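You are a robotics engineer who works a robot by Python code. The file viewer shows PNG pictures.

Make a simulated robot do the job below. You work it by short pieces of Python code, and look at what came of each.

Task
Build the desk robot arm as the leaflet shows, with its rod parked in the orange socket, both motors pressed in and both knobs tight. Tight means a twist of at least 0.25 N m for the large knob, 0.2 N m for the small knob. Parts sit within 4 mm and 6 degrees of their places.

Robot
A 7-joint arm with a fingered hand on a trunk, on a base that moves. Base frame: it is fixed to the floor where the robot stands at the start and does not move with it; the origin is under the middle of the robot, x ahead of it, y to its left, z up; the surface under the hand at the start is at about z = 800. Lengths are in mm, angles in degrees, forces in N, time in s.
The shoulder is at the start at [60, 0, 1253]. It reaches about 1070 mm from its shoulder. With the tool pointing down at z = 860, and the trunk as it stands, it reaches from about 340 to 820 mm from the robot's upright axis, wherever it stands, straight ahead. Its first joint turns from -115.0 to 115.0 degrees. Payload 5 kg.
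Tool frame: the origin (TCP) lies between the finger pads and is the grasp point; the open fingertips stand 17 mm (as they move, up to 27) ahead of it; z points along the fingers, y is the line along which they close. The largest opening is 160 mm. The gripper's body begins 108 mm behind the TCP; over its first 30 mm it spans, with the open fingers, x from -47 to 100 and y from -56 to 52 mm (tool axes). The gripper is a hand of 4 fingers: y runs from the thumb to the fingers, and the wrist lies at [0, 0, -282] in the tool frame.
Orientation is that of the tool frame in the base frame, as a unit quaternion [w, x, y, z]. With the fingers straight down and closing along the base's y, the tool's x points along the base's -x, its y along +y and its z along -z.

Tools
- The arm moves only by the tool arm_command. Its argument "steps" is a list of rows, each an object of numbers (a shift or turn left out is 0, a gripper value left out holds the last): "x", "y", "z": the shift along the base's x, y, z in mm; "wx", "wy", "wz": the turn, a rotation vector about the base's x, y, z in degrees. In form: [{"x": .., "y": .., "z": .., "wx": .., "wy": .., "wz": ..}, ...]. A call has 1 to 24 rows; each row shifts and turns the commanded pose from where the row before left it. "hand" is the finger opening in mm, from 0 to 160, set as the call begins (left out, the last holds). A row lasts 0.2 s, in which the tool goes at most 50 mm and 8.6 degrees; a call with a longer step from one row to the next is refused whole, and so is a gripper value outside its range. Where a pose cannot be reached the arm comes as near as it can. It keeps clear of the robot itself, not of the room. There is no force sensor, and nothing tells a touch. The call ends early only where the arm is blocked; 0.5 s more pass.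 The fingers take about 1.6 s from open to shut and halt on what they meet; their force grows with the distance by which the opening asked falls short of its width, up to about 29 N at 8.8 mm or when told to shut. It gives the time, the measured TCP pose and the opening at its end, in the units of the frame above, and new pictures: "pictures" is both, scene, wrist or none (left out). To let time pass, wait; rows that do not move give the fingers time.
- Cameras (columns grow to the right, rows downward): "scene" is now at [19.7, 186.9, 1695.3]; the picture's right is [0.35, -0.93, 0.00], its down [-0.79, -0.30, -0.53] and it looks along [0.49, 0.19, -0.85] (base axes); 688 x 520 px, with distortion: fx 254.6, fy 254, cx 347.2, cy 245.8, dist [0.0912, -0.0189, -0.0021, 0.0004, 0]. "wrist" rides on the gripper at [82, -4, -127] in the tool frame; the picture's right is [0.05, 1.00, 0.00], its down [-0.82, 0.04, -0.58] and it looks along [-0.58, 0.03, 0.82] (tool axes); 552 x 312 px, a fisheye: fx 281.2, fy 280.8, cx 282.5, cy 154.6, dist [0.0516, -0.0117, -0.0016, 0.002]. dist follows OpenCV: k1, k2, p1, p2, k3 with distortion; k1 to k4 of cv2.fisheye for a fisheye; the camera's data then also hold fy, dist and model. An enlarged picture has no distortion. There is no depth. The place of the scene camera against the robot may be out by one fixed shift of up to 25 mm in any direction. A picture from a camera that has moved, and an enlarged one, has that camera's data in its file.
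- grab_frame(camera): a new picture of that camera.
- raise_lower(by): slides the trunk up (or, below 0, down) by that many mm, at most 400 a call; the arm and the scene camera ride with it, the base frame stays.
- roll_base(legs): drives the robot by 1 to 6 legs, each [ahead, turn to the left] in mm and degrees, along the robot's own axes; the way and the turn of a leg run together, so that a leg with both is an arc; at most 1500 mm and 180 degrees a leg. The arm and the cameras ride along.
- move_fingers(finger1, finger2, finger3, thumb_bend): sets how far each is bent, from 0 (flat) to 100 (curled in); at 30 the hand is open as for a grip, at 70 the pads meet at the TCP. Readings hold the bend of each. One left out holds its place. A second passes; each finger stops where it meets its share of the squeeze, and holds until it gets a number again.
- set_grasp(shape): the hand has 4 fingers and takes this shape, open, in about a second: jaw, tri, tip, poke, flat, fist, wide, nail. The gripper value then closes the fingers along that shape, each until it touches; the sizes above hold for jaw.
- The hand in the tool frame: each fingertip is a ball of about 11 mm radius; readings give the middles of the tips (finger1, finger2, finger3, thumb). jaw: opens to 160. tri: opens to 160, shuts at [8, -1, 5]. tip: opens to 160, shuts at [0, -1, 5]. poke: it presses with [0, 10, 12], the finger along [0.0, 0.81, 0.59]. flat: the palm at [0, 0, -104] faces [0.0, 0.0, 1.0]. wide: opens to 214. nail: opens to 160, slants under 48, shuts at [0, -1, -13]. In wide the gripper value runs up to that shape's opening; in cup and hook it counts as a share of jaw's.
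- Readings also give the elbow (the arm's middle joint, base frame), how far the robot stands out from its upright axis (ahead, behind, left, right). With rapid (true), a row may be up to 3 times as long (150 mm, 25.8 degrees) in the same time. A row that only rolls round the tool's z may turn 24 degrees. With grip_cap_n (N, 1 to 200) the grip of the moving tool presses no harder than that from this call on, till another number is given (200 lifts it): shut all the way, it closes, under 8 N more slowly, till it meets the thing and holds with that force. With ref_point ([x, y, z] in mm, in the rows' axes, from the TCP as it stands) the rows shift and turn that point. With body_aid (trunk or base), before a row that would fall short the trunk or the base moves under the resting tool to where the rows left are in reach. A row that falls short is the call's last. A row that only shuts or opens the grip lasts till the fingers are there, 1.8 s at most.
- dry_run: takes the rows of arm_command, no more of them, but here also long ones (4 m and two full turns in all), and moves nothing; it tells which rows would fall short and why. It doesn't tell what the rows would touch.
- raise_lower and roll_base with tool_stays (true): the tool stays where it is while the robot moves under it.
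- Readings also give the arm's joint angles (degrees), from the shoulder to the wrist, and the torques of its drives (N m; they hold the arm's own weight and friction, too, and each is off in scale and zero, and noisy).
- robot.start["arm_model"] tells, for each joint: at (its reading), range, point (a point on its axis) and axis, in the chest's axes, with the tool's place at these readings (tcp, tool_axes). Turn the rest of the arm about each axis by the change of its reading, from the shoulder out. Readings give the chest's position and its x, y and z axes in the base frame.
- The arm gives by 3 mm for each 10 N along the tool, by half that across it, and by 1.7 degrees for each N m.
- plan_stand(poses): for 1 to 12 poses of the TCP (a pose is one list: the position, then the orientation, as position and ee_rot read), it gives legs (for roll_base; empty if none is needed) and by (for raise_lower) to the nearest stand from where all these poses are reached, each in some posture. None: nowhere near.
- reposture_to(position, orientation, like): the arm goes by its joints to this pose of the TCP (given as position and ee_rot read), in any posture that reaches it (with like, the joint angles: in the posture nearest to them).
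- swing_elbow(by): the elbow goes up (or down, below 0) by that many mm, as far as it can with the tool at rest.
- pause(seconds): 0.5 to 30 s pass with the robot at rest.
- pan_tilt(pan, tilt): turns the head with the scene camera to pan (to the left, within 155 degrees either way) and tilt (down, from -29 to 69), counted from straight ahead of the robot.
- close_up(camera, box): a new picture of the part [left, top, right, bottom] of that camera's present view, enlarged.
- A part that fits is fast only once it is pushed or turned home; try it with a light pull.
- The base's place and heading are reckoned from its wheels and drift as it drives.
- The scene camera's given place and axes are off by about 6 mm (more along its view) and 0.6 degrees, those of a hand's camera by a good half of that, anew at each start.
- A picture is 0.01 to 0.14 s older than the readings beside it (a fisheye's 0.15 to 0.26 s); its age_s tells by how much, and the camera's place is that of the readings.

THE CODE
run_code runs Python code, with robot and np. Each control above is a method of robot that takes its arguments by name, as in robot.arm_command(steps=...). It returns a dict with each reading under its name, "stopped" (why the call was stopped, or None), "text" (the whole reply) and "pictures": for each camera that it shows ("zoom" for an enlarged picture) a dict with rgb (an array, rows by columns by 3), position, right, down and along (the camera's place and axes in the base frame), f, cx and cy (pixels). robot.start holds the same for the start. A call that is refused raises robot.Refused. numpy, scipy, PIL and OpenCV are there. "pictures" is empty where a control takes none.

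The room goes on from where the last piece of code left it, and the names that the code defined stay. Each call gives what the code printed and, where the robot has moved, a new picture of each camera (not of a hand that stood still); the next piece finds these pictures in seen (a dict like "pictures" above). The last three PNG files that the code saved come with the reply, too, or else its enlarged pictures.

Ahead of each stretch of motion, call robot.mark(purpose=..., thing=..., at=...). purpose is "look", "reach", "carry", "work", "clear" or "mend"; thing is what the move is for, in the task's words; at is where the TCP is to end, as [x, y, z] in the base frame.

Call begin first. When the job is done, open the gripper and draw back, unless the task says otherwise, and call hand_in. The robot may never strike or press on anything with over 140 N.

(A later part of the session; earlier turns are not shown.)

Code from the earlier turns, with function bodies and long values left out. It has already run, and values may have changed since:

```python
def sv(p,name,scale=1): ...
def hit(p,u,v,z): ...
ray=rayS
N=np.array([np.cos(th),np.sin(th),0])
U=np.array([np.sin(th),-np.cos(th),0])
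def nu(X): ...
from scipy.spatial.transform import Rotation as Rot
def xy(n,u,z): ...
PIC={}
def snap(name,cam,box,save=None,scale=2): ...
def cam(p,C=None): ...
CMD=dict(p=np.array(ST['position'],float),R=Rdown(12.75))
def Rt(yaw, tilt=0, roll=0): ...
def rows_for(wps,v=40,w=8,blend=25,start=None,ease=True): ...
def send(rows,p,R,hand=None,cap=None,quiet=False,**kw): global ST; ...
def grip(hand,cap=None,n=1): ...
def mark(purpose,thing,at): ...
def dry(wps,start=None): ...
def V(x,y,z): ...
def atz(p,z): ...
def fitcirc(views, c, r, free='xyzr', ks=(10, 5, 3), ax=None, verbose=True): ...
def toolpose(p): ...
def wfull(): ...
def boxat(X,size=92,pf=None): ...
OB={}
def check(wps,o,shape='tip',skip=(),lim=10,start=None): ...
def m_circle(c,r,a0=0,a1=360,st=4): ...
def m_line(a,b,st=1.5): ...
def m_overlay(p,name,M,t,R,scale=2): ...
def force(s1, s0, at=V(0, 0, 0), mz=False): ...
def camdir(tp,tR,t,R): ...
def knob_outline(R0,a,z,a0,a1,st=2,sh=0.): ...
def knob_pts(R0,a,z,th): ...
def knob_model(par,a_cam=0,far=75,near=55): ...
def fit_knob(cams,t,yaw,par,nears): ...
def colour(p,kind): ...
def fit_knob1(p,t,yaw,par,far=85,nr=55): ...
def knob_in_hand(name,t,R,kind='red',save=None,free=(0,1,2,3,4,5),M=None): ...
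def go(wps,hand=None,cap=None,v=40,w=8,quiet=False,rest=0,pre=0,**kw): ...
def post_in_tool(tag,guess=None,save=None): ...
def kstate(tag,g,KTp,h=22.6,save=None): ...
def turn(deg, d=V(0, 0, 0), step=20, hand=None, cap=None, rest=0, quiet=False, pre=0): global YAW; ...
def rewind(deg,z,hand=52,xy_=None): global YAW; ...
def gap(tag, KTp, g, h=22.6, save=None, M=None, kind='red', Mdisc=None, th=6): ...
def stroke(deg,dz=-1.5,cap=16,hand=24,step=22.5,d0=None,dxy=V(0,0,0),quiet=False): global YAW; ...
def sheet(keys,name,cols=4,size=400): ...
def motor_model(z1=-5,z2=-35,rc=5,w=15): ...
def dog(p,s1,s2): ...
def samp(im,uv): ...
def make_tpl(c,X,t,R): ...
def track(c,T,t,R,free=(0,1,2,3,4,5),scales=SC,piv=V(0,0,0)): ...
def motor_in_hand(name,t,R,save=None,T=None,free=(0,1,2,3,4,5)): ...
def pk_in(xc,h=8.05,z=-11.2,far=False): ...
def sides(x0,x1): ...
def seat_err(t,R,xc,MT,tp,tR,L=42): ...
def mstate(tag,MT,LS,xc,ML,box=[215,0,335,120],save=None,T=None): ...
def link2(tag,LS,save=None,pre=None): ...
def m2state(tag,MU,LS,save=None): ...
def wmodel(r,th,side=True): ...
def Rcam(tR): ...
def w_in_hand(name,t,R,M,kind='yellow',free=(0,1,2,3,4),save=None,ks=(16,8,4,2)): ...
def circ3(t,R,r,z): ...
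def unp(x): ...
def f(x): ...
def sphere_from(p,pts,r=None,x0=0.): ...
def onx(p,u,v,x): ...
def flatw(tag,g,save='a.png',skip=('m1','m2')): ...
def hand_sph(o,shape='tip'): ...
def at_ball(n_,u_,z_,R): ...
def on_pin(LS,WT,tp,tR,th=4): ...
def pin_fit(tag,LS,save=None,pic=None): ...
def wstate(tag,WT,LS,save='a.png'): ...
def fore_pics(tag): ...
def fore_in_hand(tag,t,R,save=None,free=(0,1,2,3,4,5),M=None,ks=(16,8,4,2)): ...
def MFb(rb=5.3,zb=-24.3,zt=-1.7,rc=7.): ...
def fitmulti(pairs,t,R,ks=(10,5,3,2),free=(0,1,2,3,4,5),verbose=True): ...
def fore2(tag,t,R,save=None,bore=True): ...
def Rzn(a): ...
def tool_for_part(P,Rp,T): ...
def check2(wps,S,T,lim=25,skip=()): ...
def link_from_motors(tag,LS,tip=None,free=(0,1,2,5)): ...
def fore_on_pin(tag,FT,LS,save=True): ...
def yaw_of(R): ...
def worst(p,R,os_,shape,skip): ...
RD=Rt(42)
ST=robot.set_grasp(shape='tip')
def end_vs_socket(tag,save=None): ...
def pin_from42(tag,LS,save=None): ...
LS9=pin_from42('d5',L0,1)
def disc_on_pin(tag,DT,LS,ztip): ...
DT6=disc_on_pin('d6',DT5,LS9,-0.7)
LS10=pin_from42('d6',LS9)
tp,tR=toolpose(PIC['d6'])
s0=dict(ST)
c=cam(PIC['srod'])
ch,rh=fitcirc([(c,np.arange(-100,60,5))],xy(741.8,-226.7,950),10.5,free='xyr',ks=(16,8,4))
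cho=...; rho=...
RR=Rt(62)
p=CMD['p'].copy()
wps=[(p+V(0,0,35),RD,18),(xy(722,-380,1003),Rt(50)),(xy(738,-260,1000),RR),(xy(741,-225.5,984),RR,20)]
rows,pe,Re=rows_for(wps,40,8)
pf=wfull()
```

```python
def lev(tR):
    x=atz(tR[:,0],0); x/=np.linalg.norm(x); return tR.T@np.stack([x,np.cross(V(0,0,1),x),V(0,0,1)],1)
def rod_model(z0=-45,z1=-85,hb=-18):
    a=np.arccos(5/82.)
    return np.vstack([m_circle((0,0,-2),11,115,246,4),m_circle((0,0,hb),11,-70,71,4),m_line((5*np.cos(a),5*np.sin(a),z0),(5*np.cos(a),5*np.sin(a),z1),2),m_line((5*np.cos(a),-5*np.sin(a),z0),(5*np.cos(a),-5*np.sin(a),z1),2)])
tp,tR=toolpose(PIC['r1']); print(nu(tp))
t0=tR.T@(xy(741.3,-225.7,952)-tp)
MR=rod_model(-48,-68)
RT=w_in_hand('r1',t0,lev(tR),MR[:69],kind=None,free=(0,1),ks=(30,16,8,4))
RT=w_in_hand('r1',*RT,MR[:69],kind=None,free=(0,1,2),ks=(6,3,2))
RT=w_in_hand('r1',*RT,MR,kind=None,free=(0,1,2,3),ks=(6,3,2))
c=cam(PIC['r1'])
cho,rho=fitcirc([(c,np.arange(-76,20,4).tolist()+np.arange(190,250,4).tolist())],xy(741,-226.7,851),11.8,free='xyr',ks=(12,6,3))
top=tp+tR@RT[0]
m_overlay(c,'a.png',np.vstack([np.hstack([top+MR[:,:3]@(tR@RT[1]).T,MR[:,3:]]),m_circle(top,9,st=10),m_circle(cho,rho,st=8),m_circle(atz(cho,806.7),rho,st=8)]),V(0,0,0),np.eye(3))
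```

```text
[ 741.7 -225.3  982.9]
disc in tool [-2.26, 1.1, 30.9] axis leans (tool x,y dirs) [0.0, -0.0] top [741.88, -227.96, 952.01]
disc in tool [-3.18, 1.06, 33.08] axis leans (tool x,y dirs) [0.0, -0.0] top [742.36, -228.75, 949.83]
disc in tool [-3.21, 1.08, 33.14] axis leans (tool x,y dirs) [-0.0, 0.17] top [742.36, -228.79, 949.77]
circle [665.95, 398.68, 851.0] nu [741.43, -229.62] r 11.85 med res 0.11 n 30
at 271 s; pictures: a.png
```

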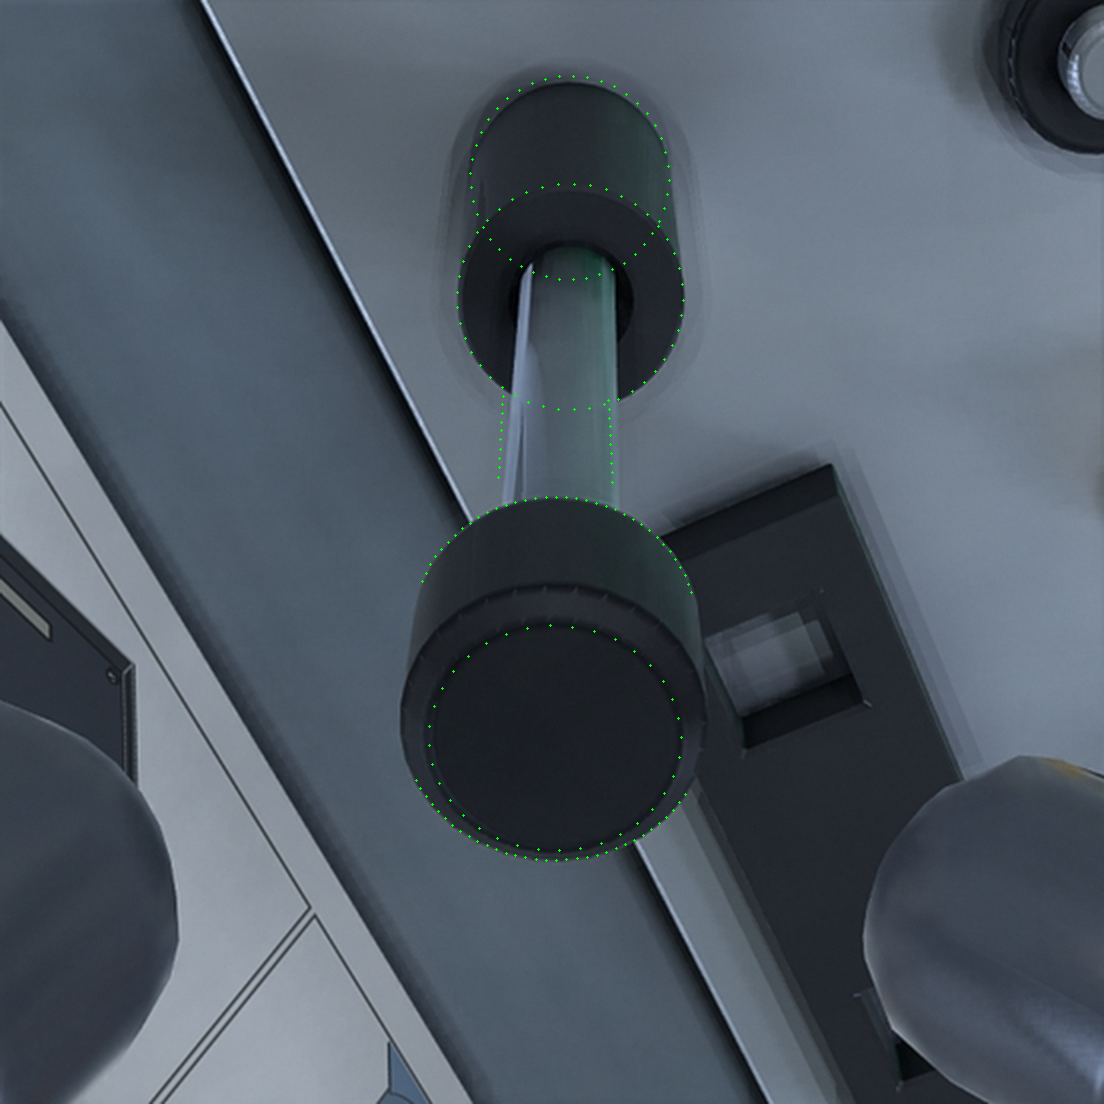

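```python
p=CMD['p']+atz(tR@V(-2.5,2.0,0),0)
go([(p+V(0,0,-24),RR,12),(p+V(0,0,-35),RR,5)],rest=2)
pf=wfull(); snap('r2','wrist',[217,50,337,170])
tp,tR=toolpose(PIC['r2']); print(nu(tp))
RT2=w_in_hand('r2',V(0,-1,-3),lev(tR),MR[:69],kind=None,free=(0,1),ks=(30,16,8,4))
RT2=w_in_hand('r2',*RT2,MR[:69],kind=None,free=(0,1,2),ks=(6,3,2))
MR=rod_model(-42,-75)
RT2=w_in_hand('r2',*RT2,MR,kind=None,free=(0,1,2,3),ks=(10,6,3,2),save='a.png')
```

```text
t 272.8 stop None pos [667.0, 398.6, 946.6] nu [ 742.43 -229.29] err [ 1.79  1.09 -2.4 ] rot err [ 0.14 -0.18 -0.24] open 41.3
  tips [[29.5, 124.3, -15.0], [-0.2, 31.5, 6.6], [-30.7, 123.9, -15.1], [-0.5, -34.2, 4.1]] 
  q [24.4, 35.9, 21.1, 116.6, -33.0, 36.4, -148.7] tq [0.14, -20.78, 3.02, -5.78, 0.06, -0.05, 0.0] chest z 1253.0
[ 740.9 -229.2  947.7]
disc in tool [0.08, -1.44, -3.0] axis leans (tool x,y dirs) [-0.0, -0.0] top [742.12, -228.43, 950.73]
disc in tool [0.58, -1.49, -3.99] axis leans (tool x,y dirs) [-0.0, -0.0] top [741.93, -227.96, 951.71]
disc in tool [0.58, -1.6, -3.99] axis leans (tool x,y dirs) [-0.0, -0.49] top [742.02, -227.91, 951.71]
at 273 s; pictures: scene, wrist, a.png
```

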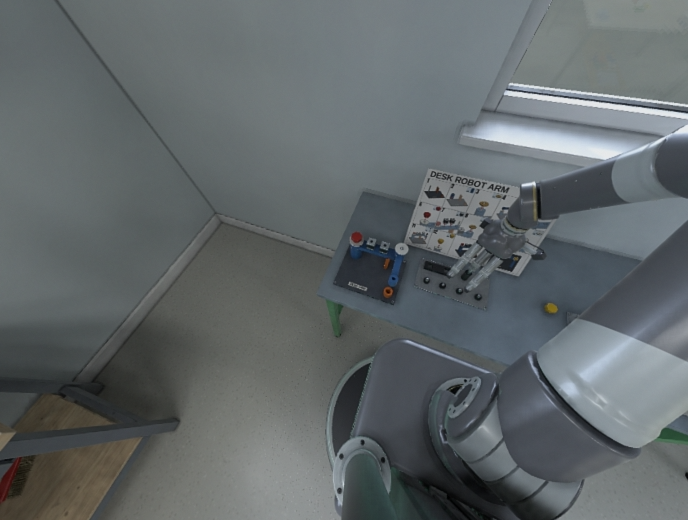

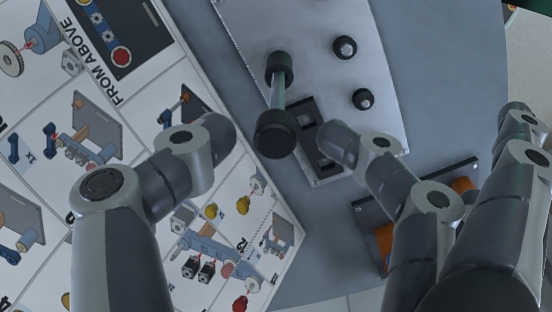

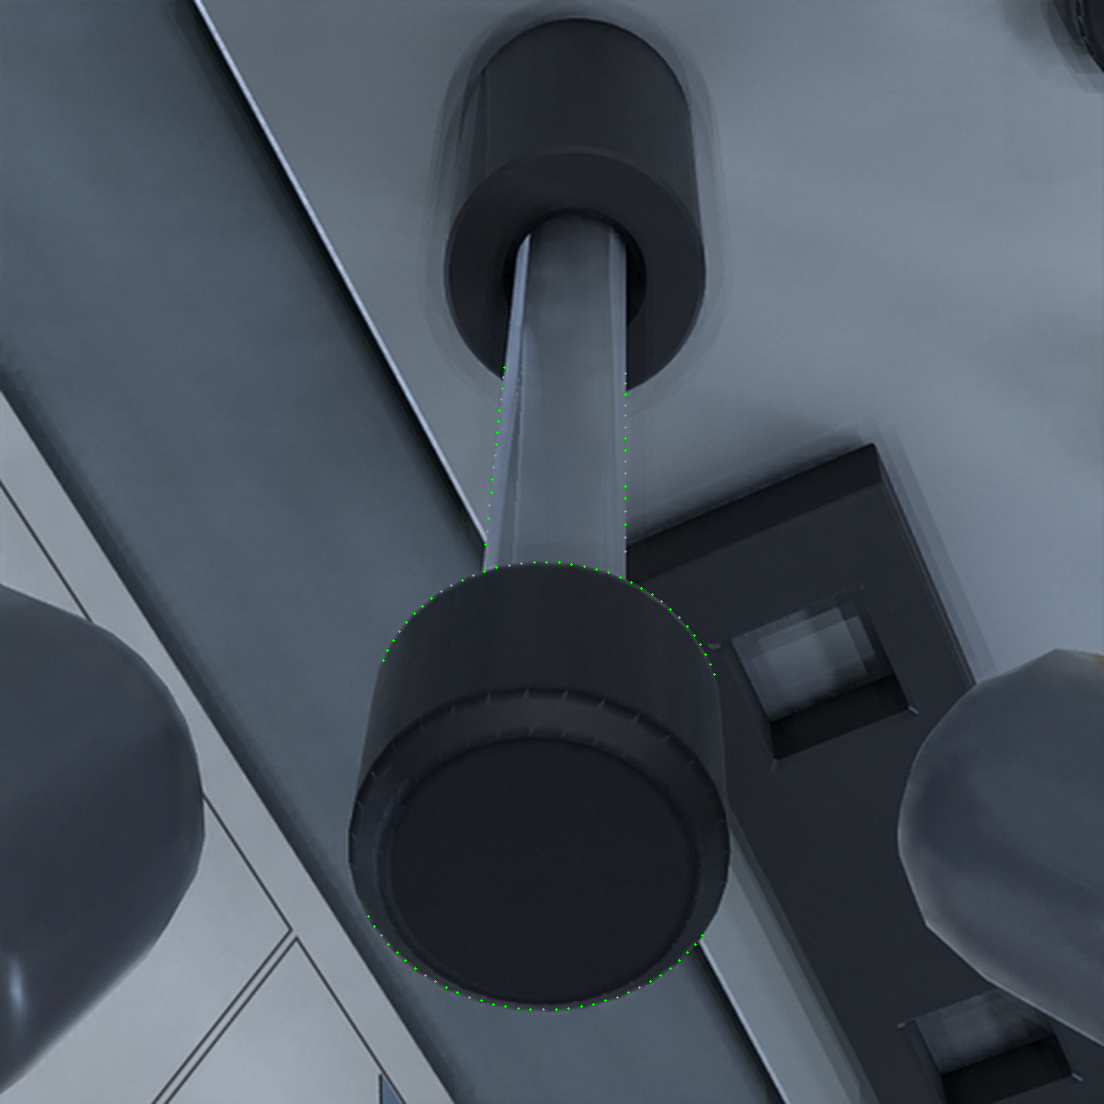

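```python
dry([(xy(741,-228,1010),RR),(xy(700,-300,1100),RR),(xy(583,-473,1115),Rt(75)),(xy(583,-473,965),Rt(75))])
grip(0,16,6)
snap('r3','wrist',[217,50,337,170])
RT3=w_in_hand('r3',*RT2,MR,kind=None,free=(0,1,2,3),ks=(16,10,6,3,2),save='a.png')
```

```text
every row is in reach
fingertips at the last pose, as now bent (base frame): [[330.0, 571.0, 977.0], [424.0, 598.0, 956.0], [332.0, 631.0, 977.0], [489.0, 597.0, 958.0]]
t 275.2 stop None pos [667.0, 398.5, 946.6] nu [ 742.4  -229.19] err [ 1.79  0.99 -2.4 ] rot err [ 0.16 -0.02 -0.33] open 17.9
  tips [[30.3, 95.8, 3.2], [-0.2, 17.8, 5.7], [-30.0, 94.8, 4.2], [0.6, -21.0, 3.2]] 
  q [24.5, 35.9, 21.2, 116.6, -33.0, 36.5, -148.7] tq [0.02, -20.78, 2.96, -6.18, -0.02, -0.08, -0.01] chest z 1253.0
disc in tool [0.6, -0.79, -4.37] axis leans (tool x,y dirs) [0.01, 0.01] top [741.33, -228.2, 952.11]
at 275 s; pictures: scene, wrist, a.png
```

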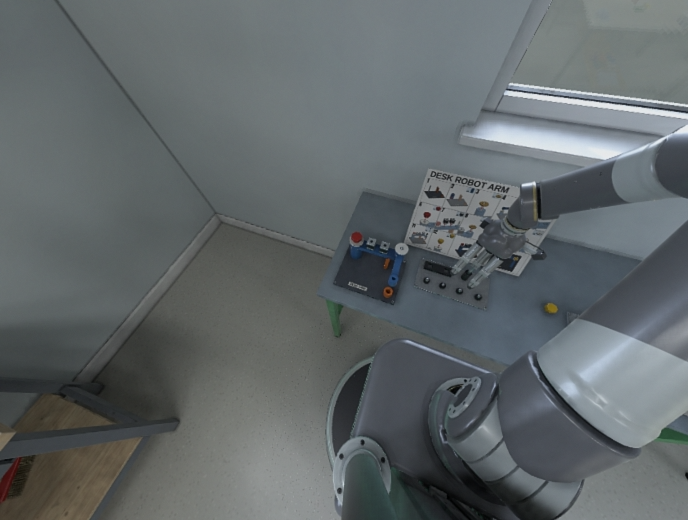

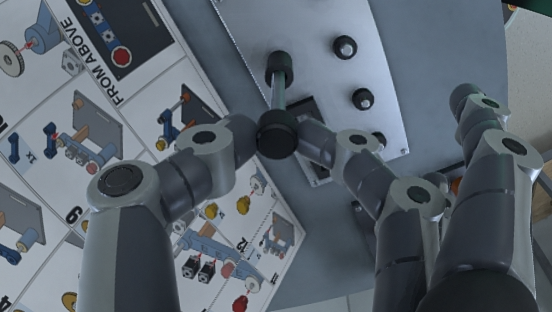

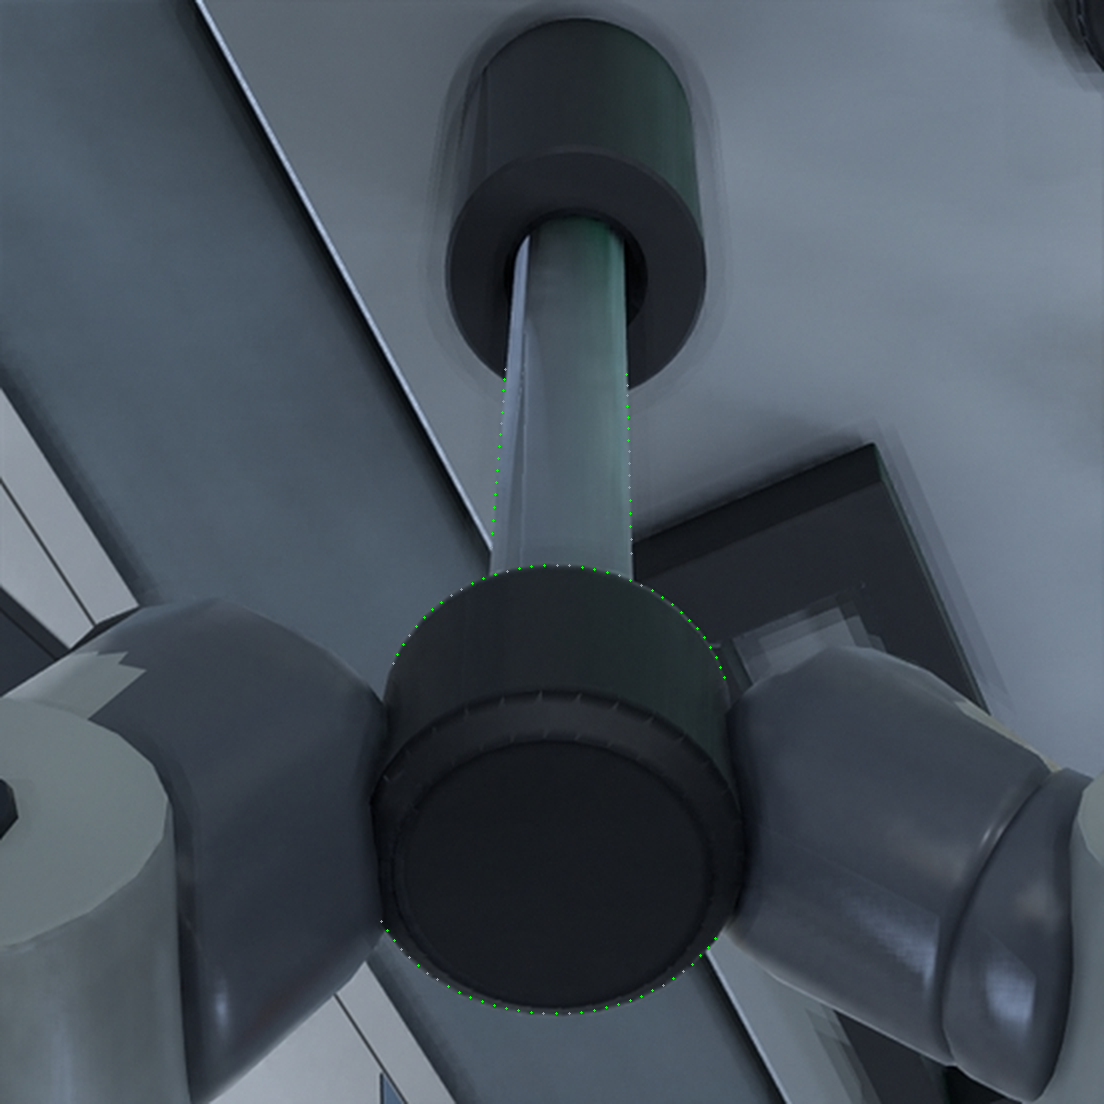

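```python
RI=Rt(82)
p=CMD['p'].copy()
pI=xy(582.6,-472.0,1108.5)-atz(RI@RT3[0],0)
wps=[(p+V(0,0,8),RR,4),(p+V(0,0,58),RR,14),(p+V(0,0,80)-6*N-6*U,RR,24),(xy(700,-290,1090),Rt(68),30),(xy(625,-405,1122),Rt(77),30),(pI+V(0,0,10)+6*U+4*N,RI,22),(pI,RI,8)]
SR=np.array([[0,0,-z,5] for z in range(20,146,5)],float)
check2(wps,SR,RT3,20,skip=('rod','rodhead','holder','tray')); dry(wps)
mark('carry','rod',xy(582.6,-474,966))
go(wps,rest=2)
pf=wfull(); sv(pf,'w.png',2); snap('r4','wrist',[217,50,337,170]); snap('r4t','wrist',[245,20,325,100],'b.png',2)
RT4=w_in_hand('r4',*RT3,MR,kind=None,free=(0,1,2,3),ks=(16,10,6,3,2),save='a.png')
```

```text
part clearance {'table': (7.3, [740.0, -229.0, 955.0]), 'fend': (11.4, [582.0, -473.0, 1108.0])}
every row is in reach
fingertips at the last pose, as now bent (base frame): [[361.0, 558.0, 1103.0], [436.0, 595.0, 1100.0], [357.0, 618.0, 1102.0], [475.0, 599.0, 1102.0]]
t 279.7 stop None pos [453.4, 595.4, 1105.8] nu [ 581.51 -471.08] err [ 0.01 -1.67 -2.7 ] rot err [ 0.24  0.09 -0.19] open 17.9
  tips [[29.3, 95.1, 2.7], [-0.2, 17.8, 5.7], [-30.0, 94.8, 4.2], [0.3, -21.1, 2.7]] 
  q [14.9, 3.6, 46.8, 132.5, -17.4, 52.4, -152.2] tq [0.05, -8.36, 1.13, -7.97, 0.12, -0.06, -0.07] chest z 1253.0
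disc in tool [0.44, -0.65, -4.38] axis leans (tool x,y dirs) [-0.02, 0.88] top [583.07, -471.01, 1110.17]
at 280 s; pictures: scene, wrist, w.png, b.png, a.png
```

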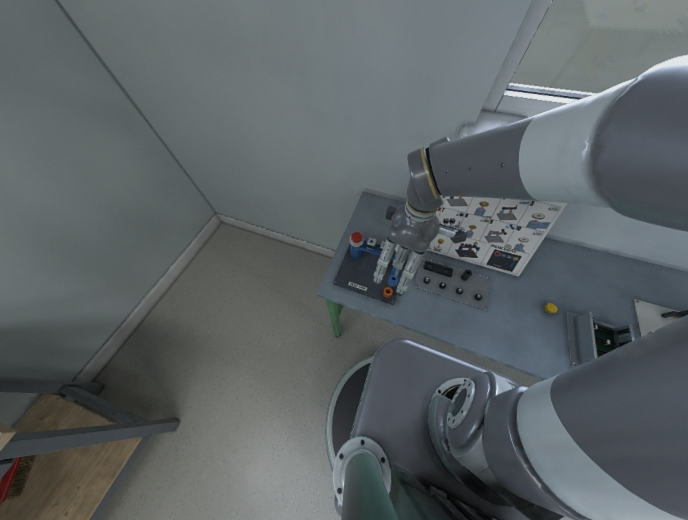

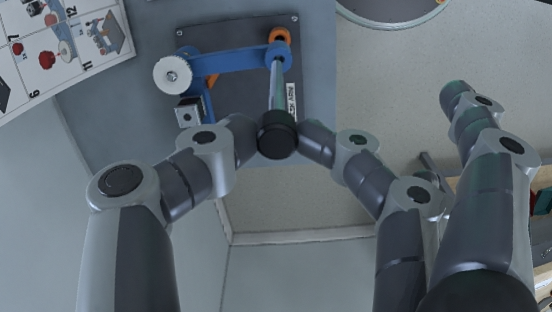

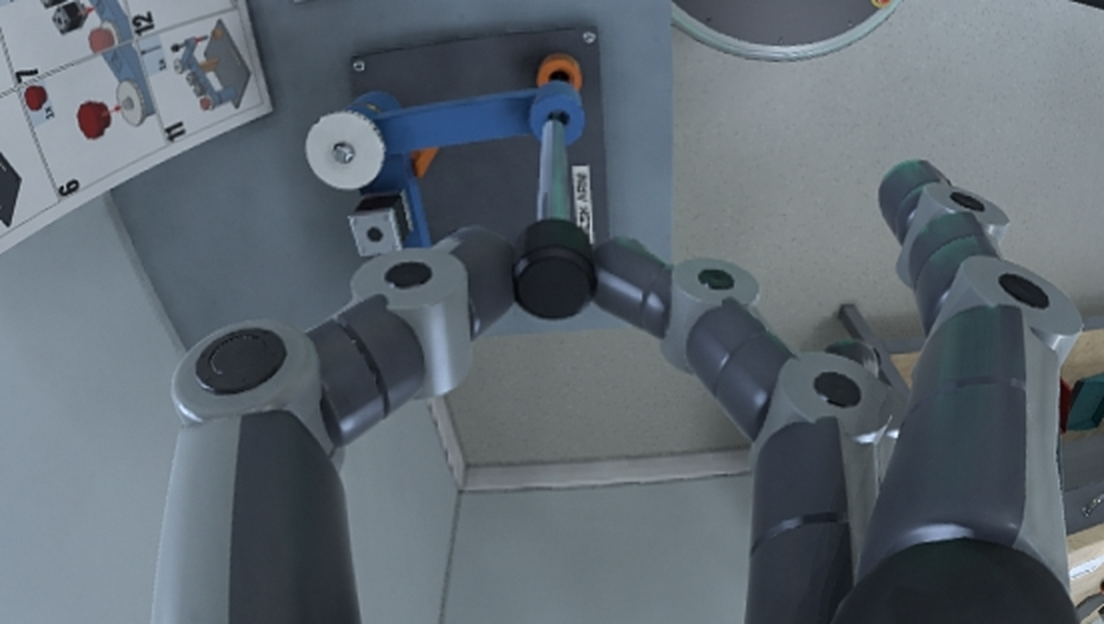

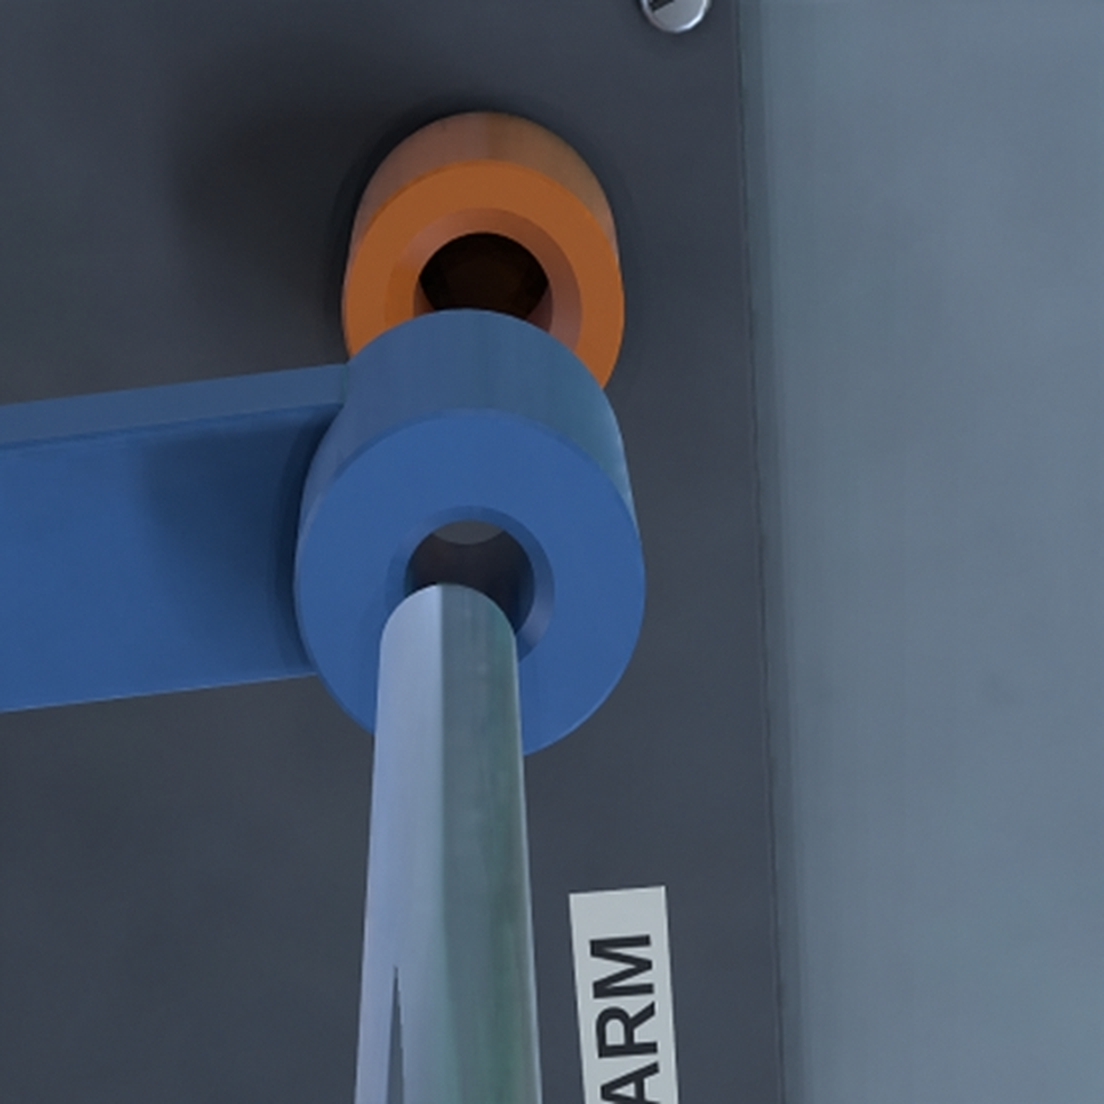

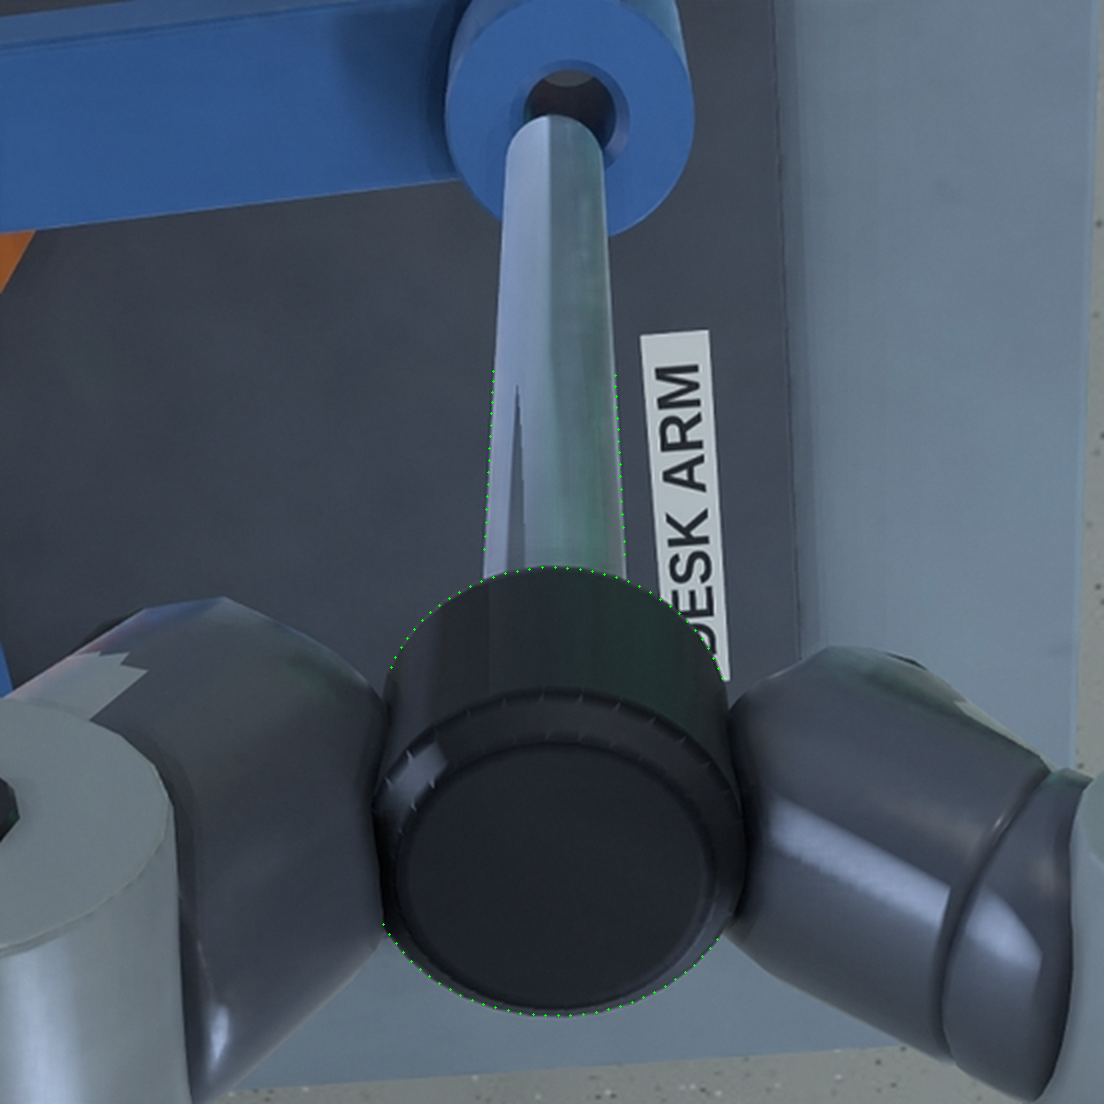

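```python
snap('sr4','scene',[378,262,412,302],'b.png',2)
c=cam(PIC['r4t'])
ce,re=fitcirc([(c,np.arange(0,360,5))],xy(583,-472,949.5),14,free='xy',ks=(20,10,5,3))
cb,rb=fitcirc([(c,np.arange(-175,-30,5))],atz(ce,948.5),5.2,free='xy',ks=(8,5,3))
cs,rs=fitcirc([(c,np.arange(-175,-10,5))],xy(582,-475,836.3),7.5,free='xy',ks=(30,15,8,3))
tp,tR=toolpose(PIC['r4t'])
top=tp+tR@RT4[0]; ax=tR@RT4[1][:,2]
m_overlay(c,'a.png',np.vstack([m_circle(ce,re),m_circle(cb,5.2,st=10),m_circle(cs,7.5,st=10),m_circle(top-140*ax,5,st=10)]),V(0,0,0),np.eye(3))
print(nu(top-140*ax))
```

```text
circle [455.36, 597.33, 949.5] nu [583.88, -472.49] r 14.00 med res 1.36 n 23
circle [454.54, 599.09, 948.5] nu [583.49, -474.4] r 5.20 med res 0.45 n 21
circle [454.26, 603.88, 836.3] nu [584.36, -479.11] r 7.50 med res 0.07 n 33
[ 585.2 -470.7  970.2]
at 280 s; pictures: b.png, a.png
```

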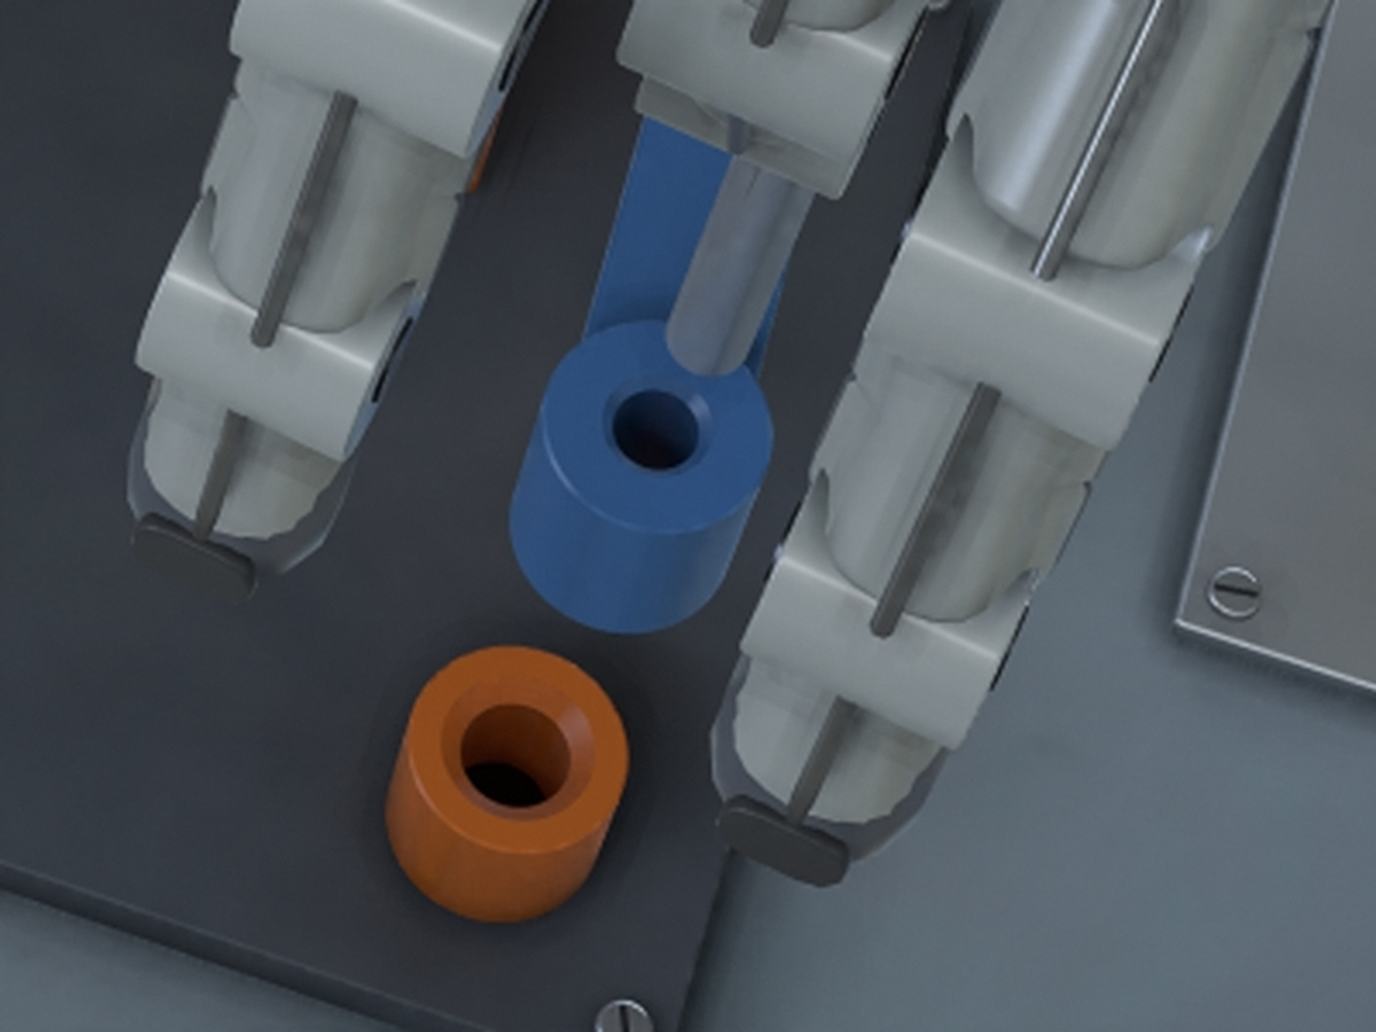

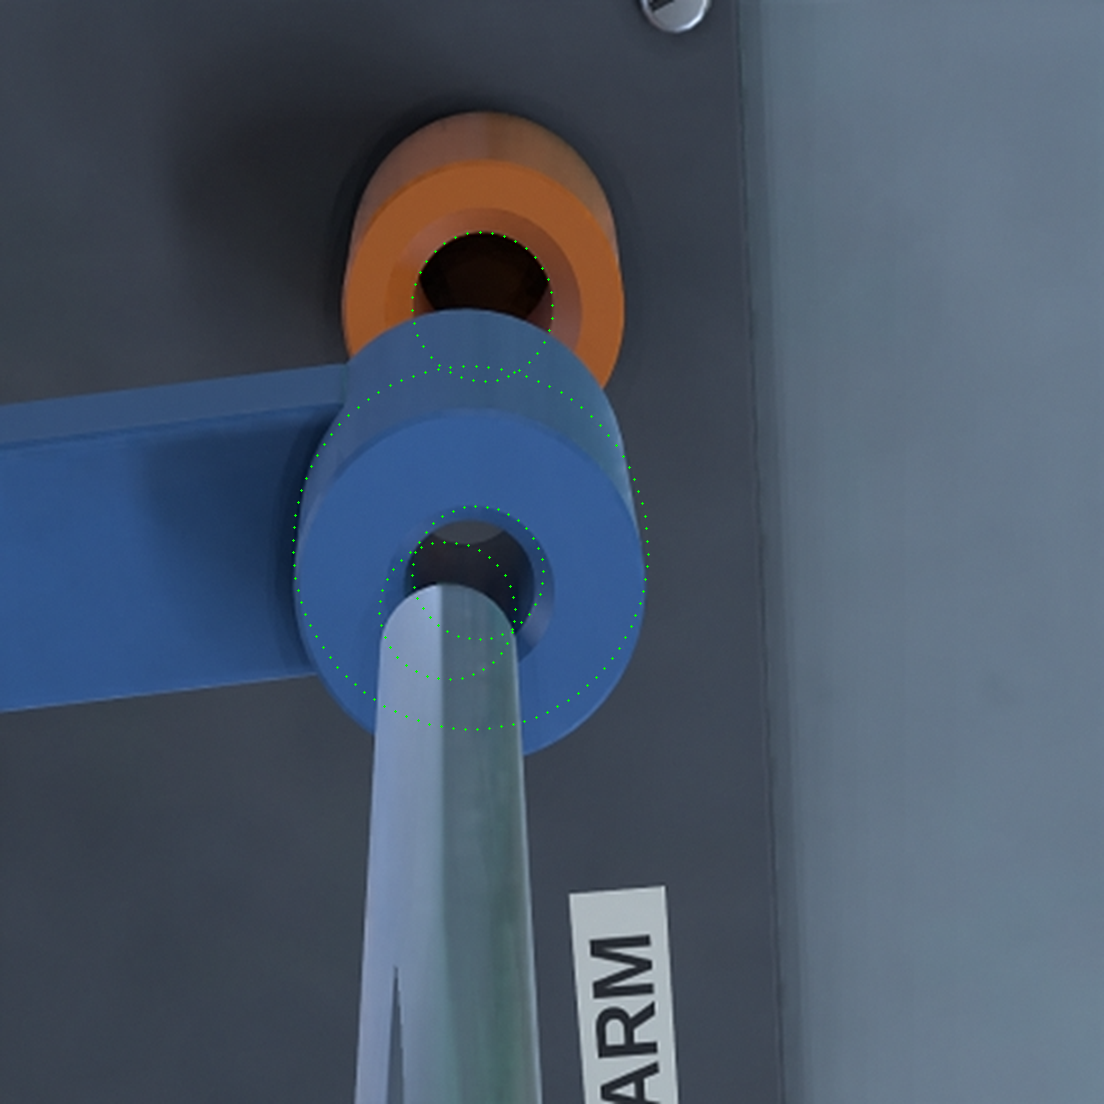

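```python
def rod_vs_bore(wn,sn,guess,gb_w,zb=948.5,save=True):
    cw=cam(PIC[wn]); cs_=cam(PIC[sn])
    bw,_=fitcirc([(cw,np.arange(-178,-20,4))],gb_w,5.2,free='xy',ks=(6,4,2),verbose=False)
    bs,_=fitcirc([(cs_,np.arange(0,360,5))],xy(581.7,-471,zb),5.2,free='xy',ks=(14,8,4,2),verbose=False)
    cs2=dict(cs_); cs2['position']=cs_['position']+(bw-bs); cs2.pop('_g',None)
    Mw=m_circle((0,0,0),5,-150,-10,4); Ms=m_circle((0,0,0),5,125,265,4)
    t,_=fitmulti([(cw,Mw),(cs2,Ms)],bw+guess,np.eye(3),ks=(12,8,4,2),free=(0,1,2))
    print('bore',nu(bw).round(2).tolist(),'rod end - bore',(nu(t)-nu(bw)).round(2).tolist())
    if save:
        m_overlay(cw,'a.png',np.vstack([m_circle(bw,5.2,st=8),m_circle(t,5,st=8)]),V(0,0,0),np.eye(3)); m_overlay(cs2,'b.png',np.vstack([m_circle(bw,5.2,st=8),m_circle(t,5,st=8)]),V(0,0,0),np.eye(3))
    return t,bw
c=cam(PIC['r4t']); gb=hit(c,469/2,587/2,948.5); print(nu(gb))
# rough triangulation of the rim's centre
def tri2(c1,u1,c2,u2):
    o1,d1=ray(c1,*u1); o2,d2=ray(c2,*u2); s=np.linalg.lstsq(np.stack([d1,-d2],1),o2-o1,rcond=None)[0]; return (o1+d1*s[0]+o2+d2*s[1])/2
cs_=cam(PIC['sr4']); bs=hit(cs_,655/2,430/2,948.5); print(nu(bs)); cs2=dict(cs_); cs2['position']=cs_['position']+(gb-bs)
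g=tri2(c,(448/2,652/2),cs2,(709/2,338/2)); print(nu(g))
tE,bW=rod_vs_bore('r4t','sr4',g-gb,gb)
print('top',nu(top),'len',np.linalg.norm(top-tE),'lean (n,u) of end',np.degrees((nu(tE)-nu(top))[:2]/np.linalg.norm(top-tE)))
```

```text
[ 584.3 -475.4  948.5]
[ 582.1 -470.9  948.5]
[ 585.5 -472.7  974.2]
fit med 0.06 n 49 t [456.76, 597.59, 974.36] rot [0.0, 0.0, 0.0]
bore [584.31, -475.34, 948.5] rod end - bore [0.99, 2.92, 25.86]
top [ 583.1 -471.  1110.2] len 135.83552234936352 lean (n,u) of end [ 0.9 -0.6]
at 280 s; pictures: a.png, b.png
```

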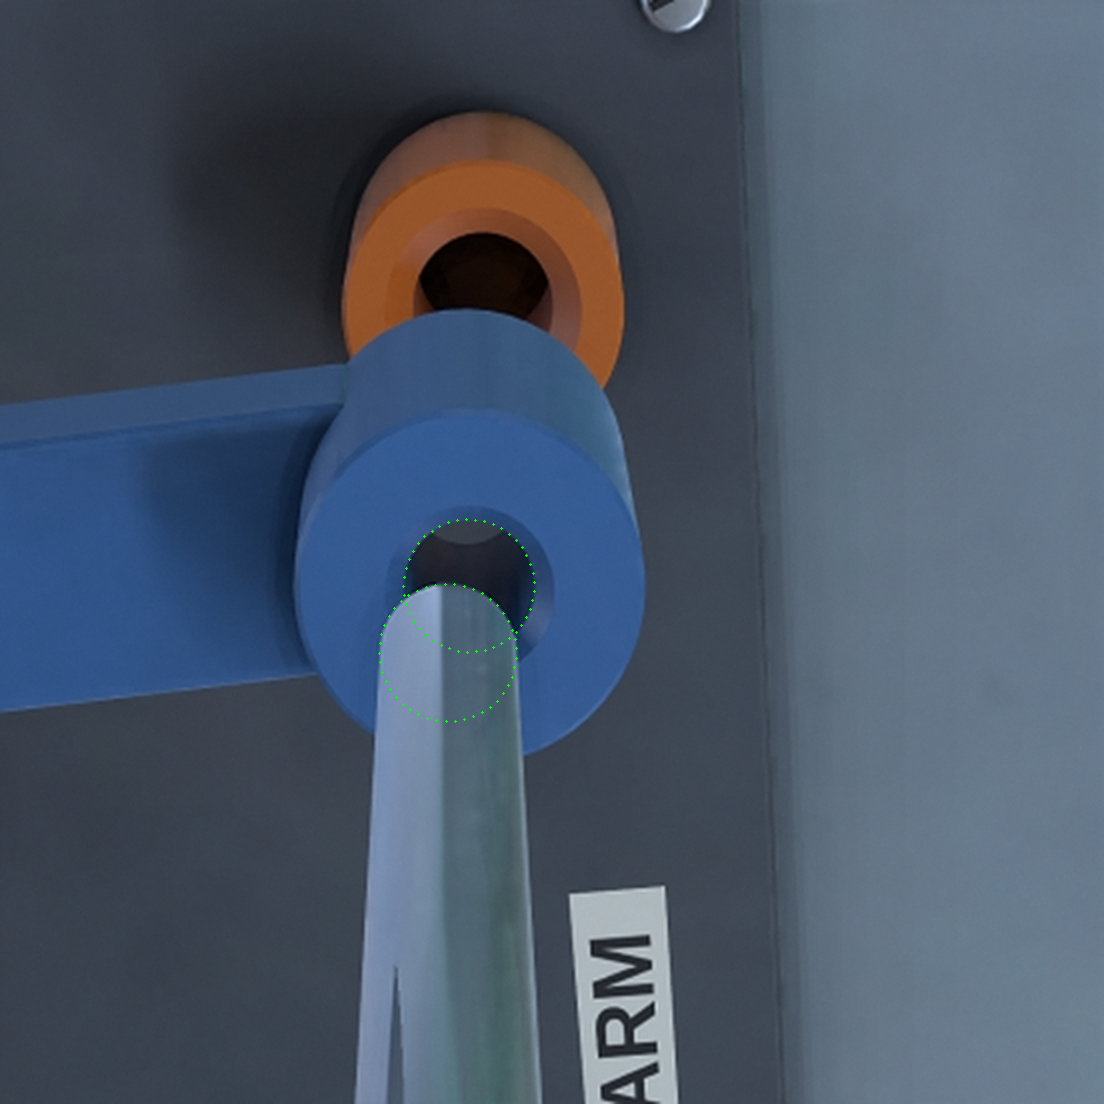

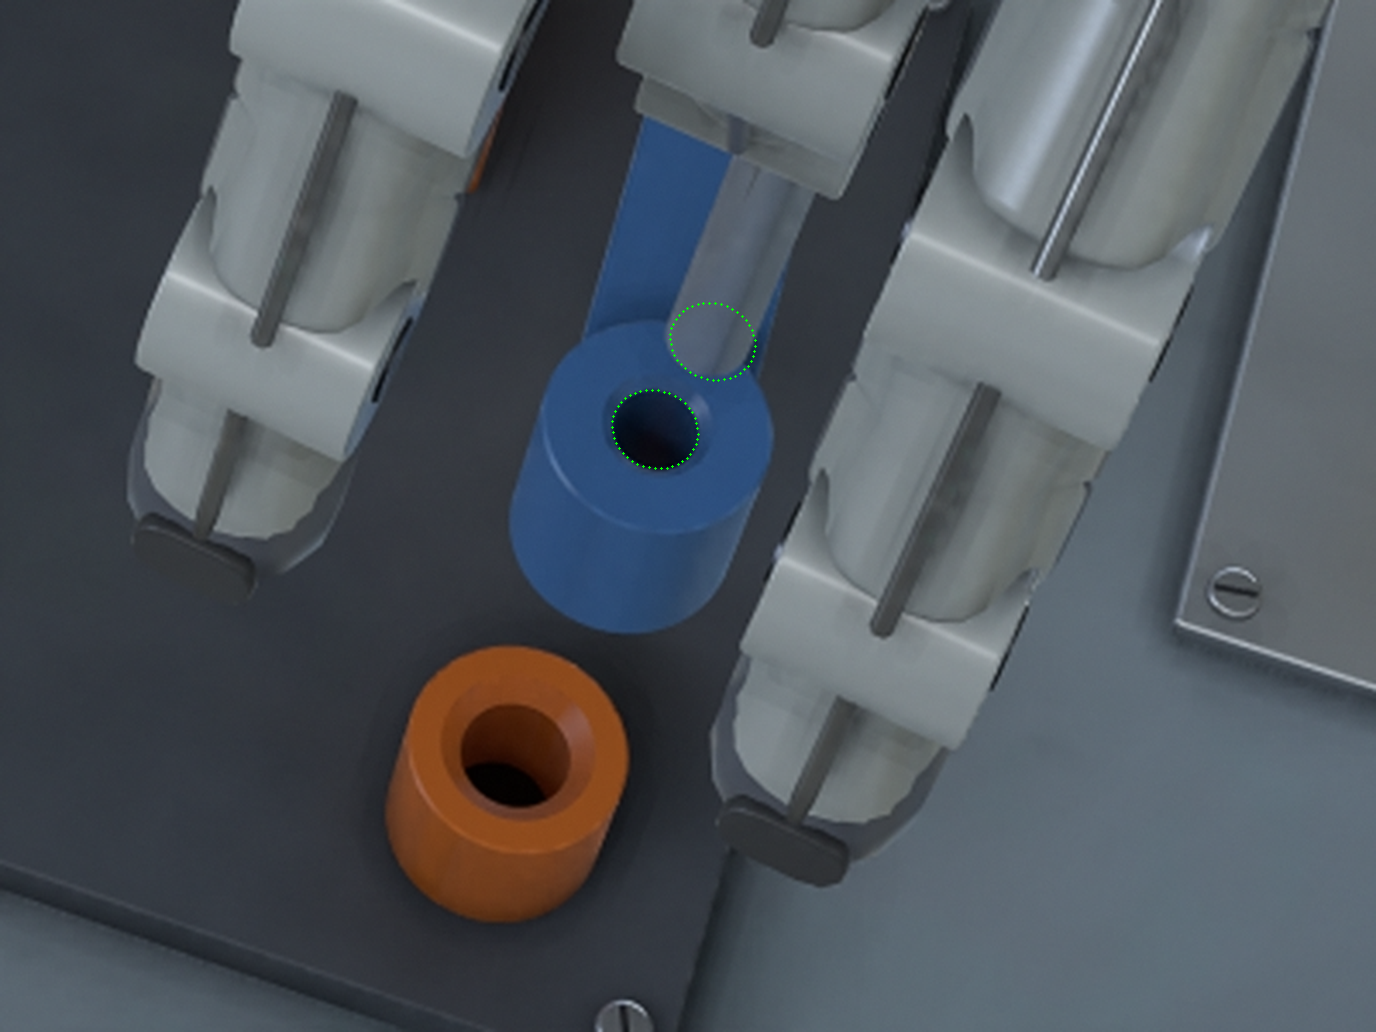

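```python
def shift_about(point_now,dvec,rotvec_deg):
    # new commanded pose: the tool turns about a point that rides with it, and that point shifts by dvec
    tp_,tR_=point_now[1]; arm=point_now[0]-tp_; Q=Rot.from_rotvec(np.radians(rotvec_deg)).as_matrix()
    return CMD['p']+dvec+arm-Q@arm, Q@CMD['R']
rv=0.5*N*np.sign(np.cross(N,V(0,0,-1))@U)
p1,R1=shift_about((tE,(tp,tR)),-1.0*N-2.5*U,rv); print(nu(p1)-nu(CMD['p']))
go([(p1+V(0,0,-9),R1,5),(p1+V(0,0,-21),R1,4)],rest=2)
pf=wfull(); snap('r5t','wrist',[245,20,325,100]); snap('sr5','scene',[378,262,412,302])
tp,tR=toolpose(PIC['r5t']); tp4,tR4=toolpose(PIC['r4t']); Et=tR4.T@(tE-tp4); print(Et)
sv(PIC['r5t'],'a.png',2); sv(PIC['sr5'],'b.png',2)
```

```text
[-1.  -3.6  0. ]
t 281.2 stop None pos [452.6, 600.2, 1085.6] nu [ 581.87 -475.93] err [ 1.04 -0.18 -1.9 ] rot err [ 0.18 -0.22 -0.18] open 17.9
  tips [[29.3, 95.1, 2.7], [-0.2, 17.8, 5.7], [-30.0, 94.8, 4.2], [0.3, -21.1, 2.7]] 
  q [12.6, 7.6, 46.5, 133.1, -21.6, 48.8, -145.4] tq [0.28, -9.6, 1.68, -7.4, 0.16, -0.06, -0.08] chest z 1253.0
[ -0.8  -2.6 131.4]
at 281 s; pictures: scene, wrist, a.png, b.png
```

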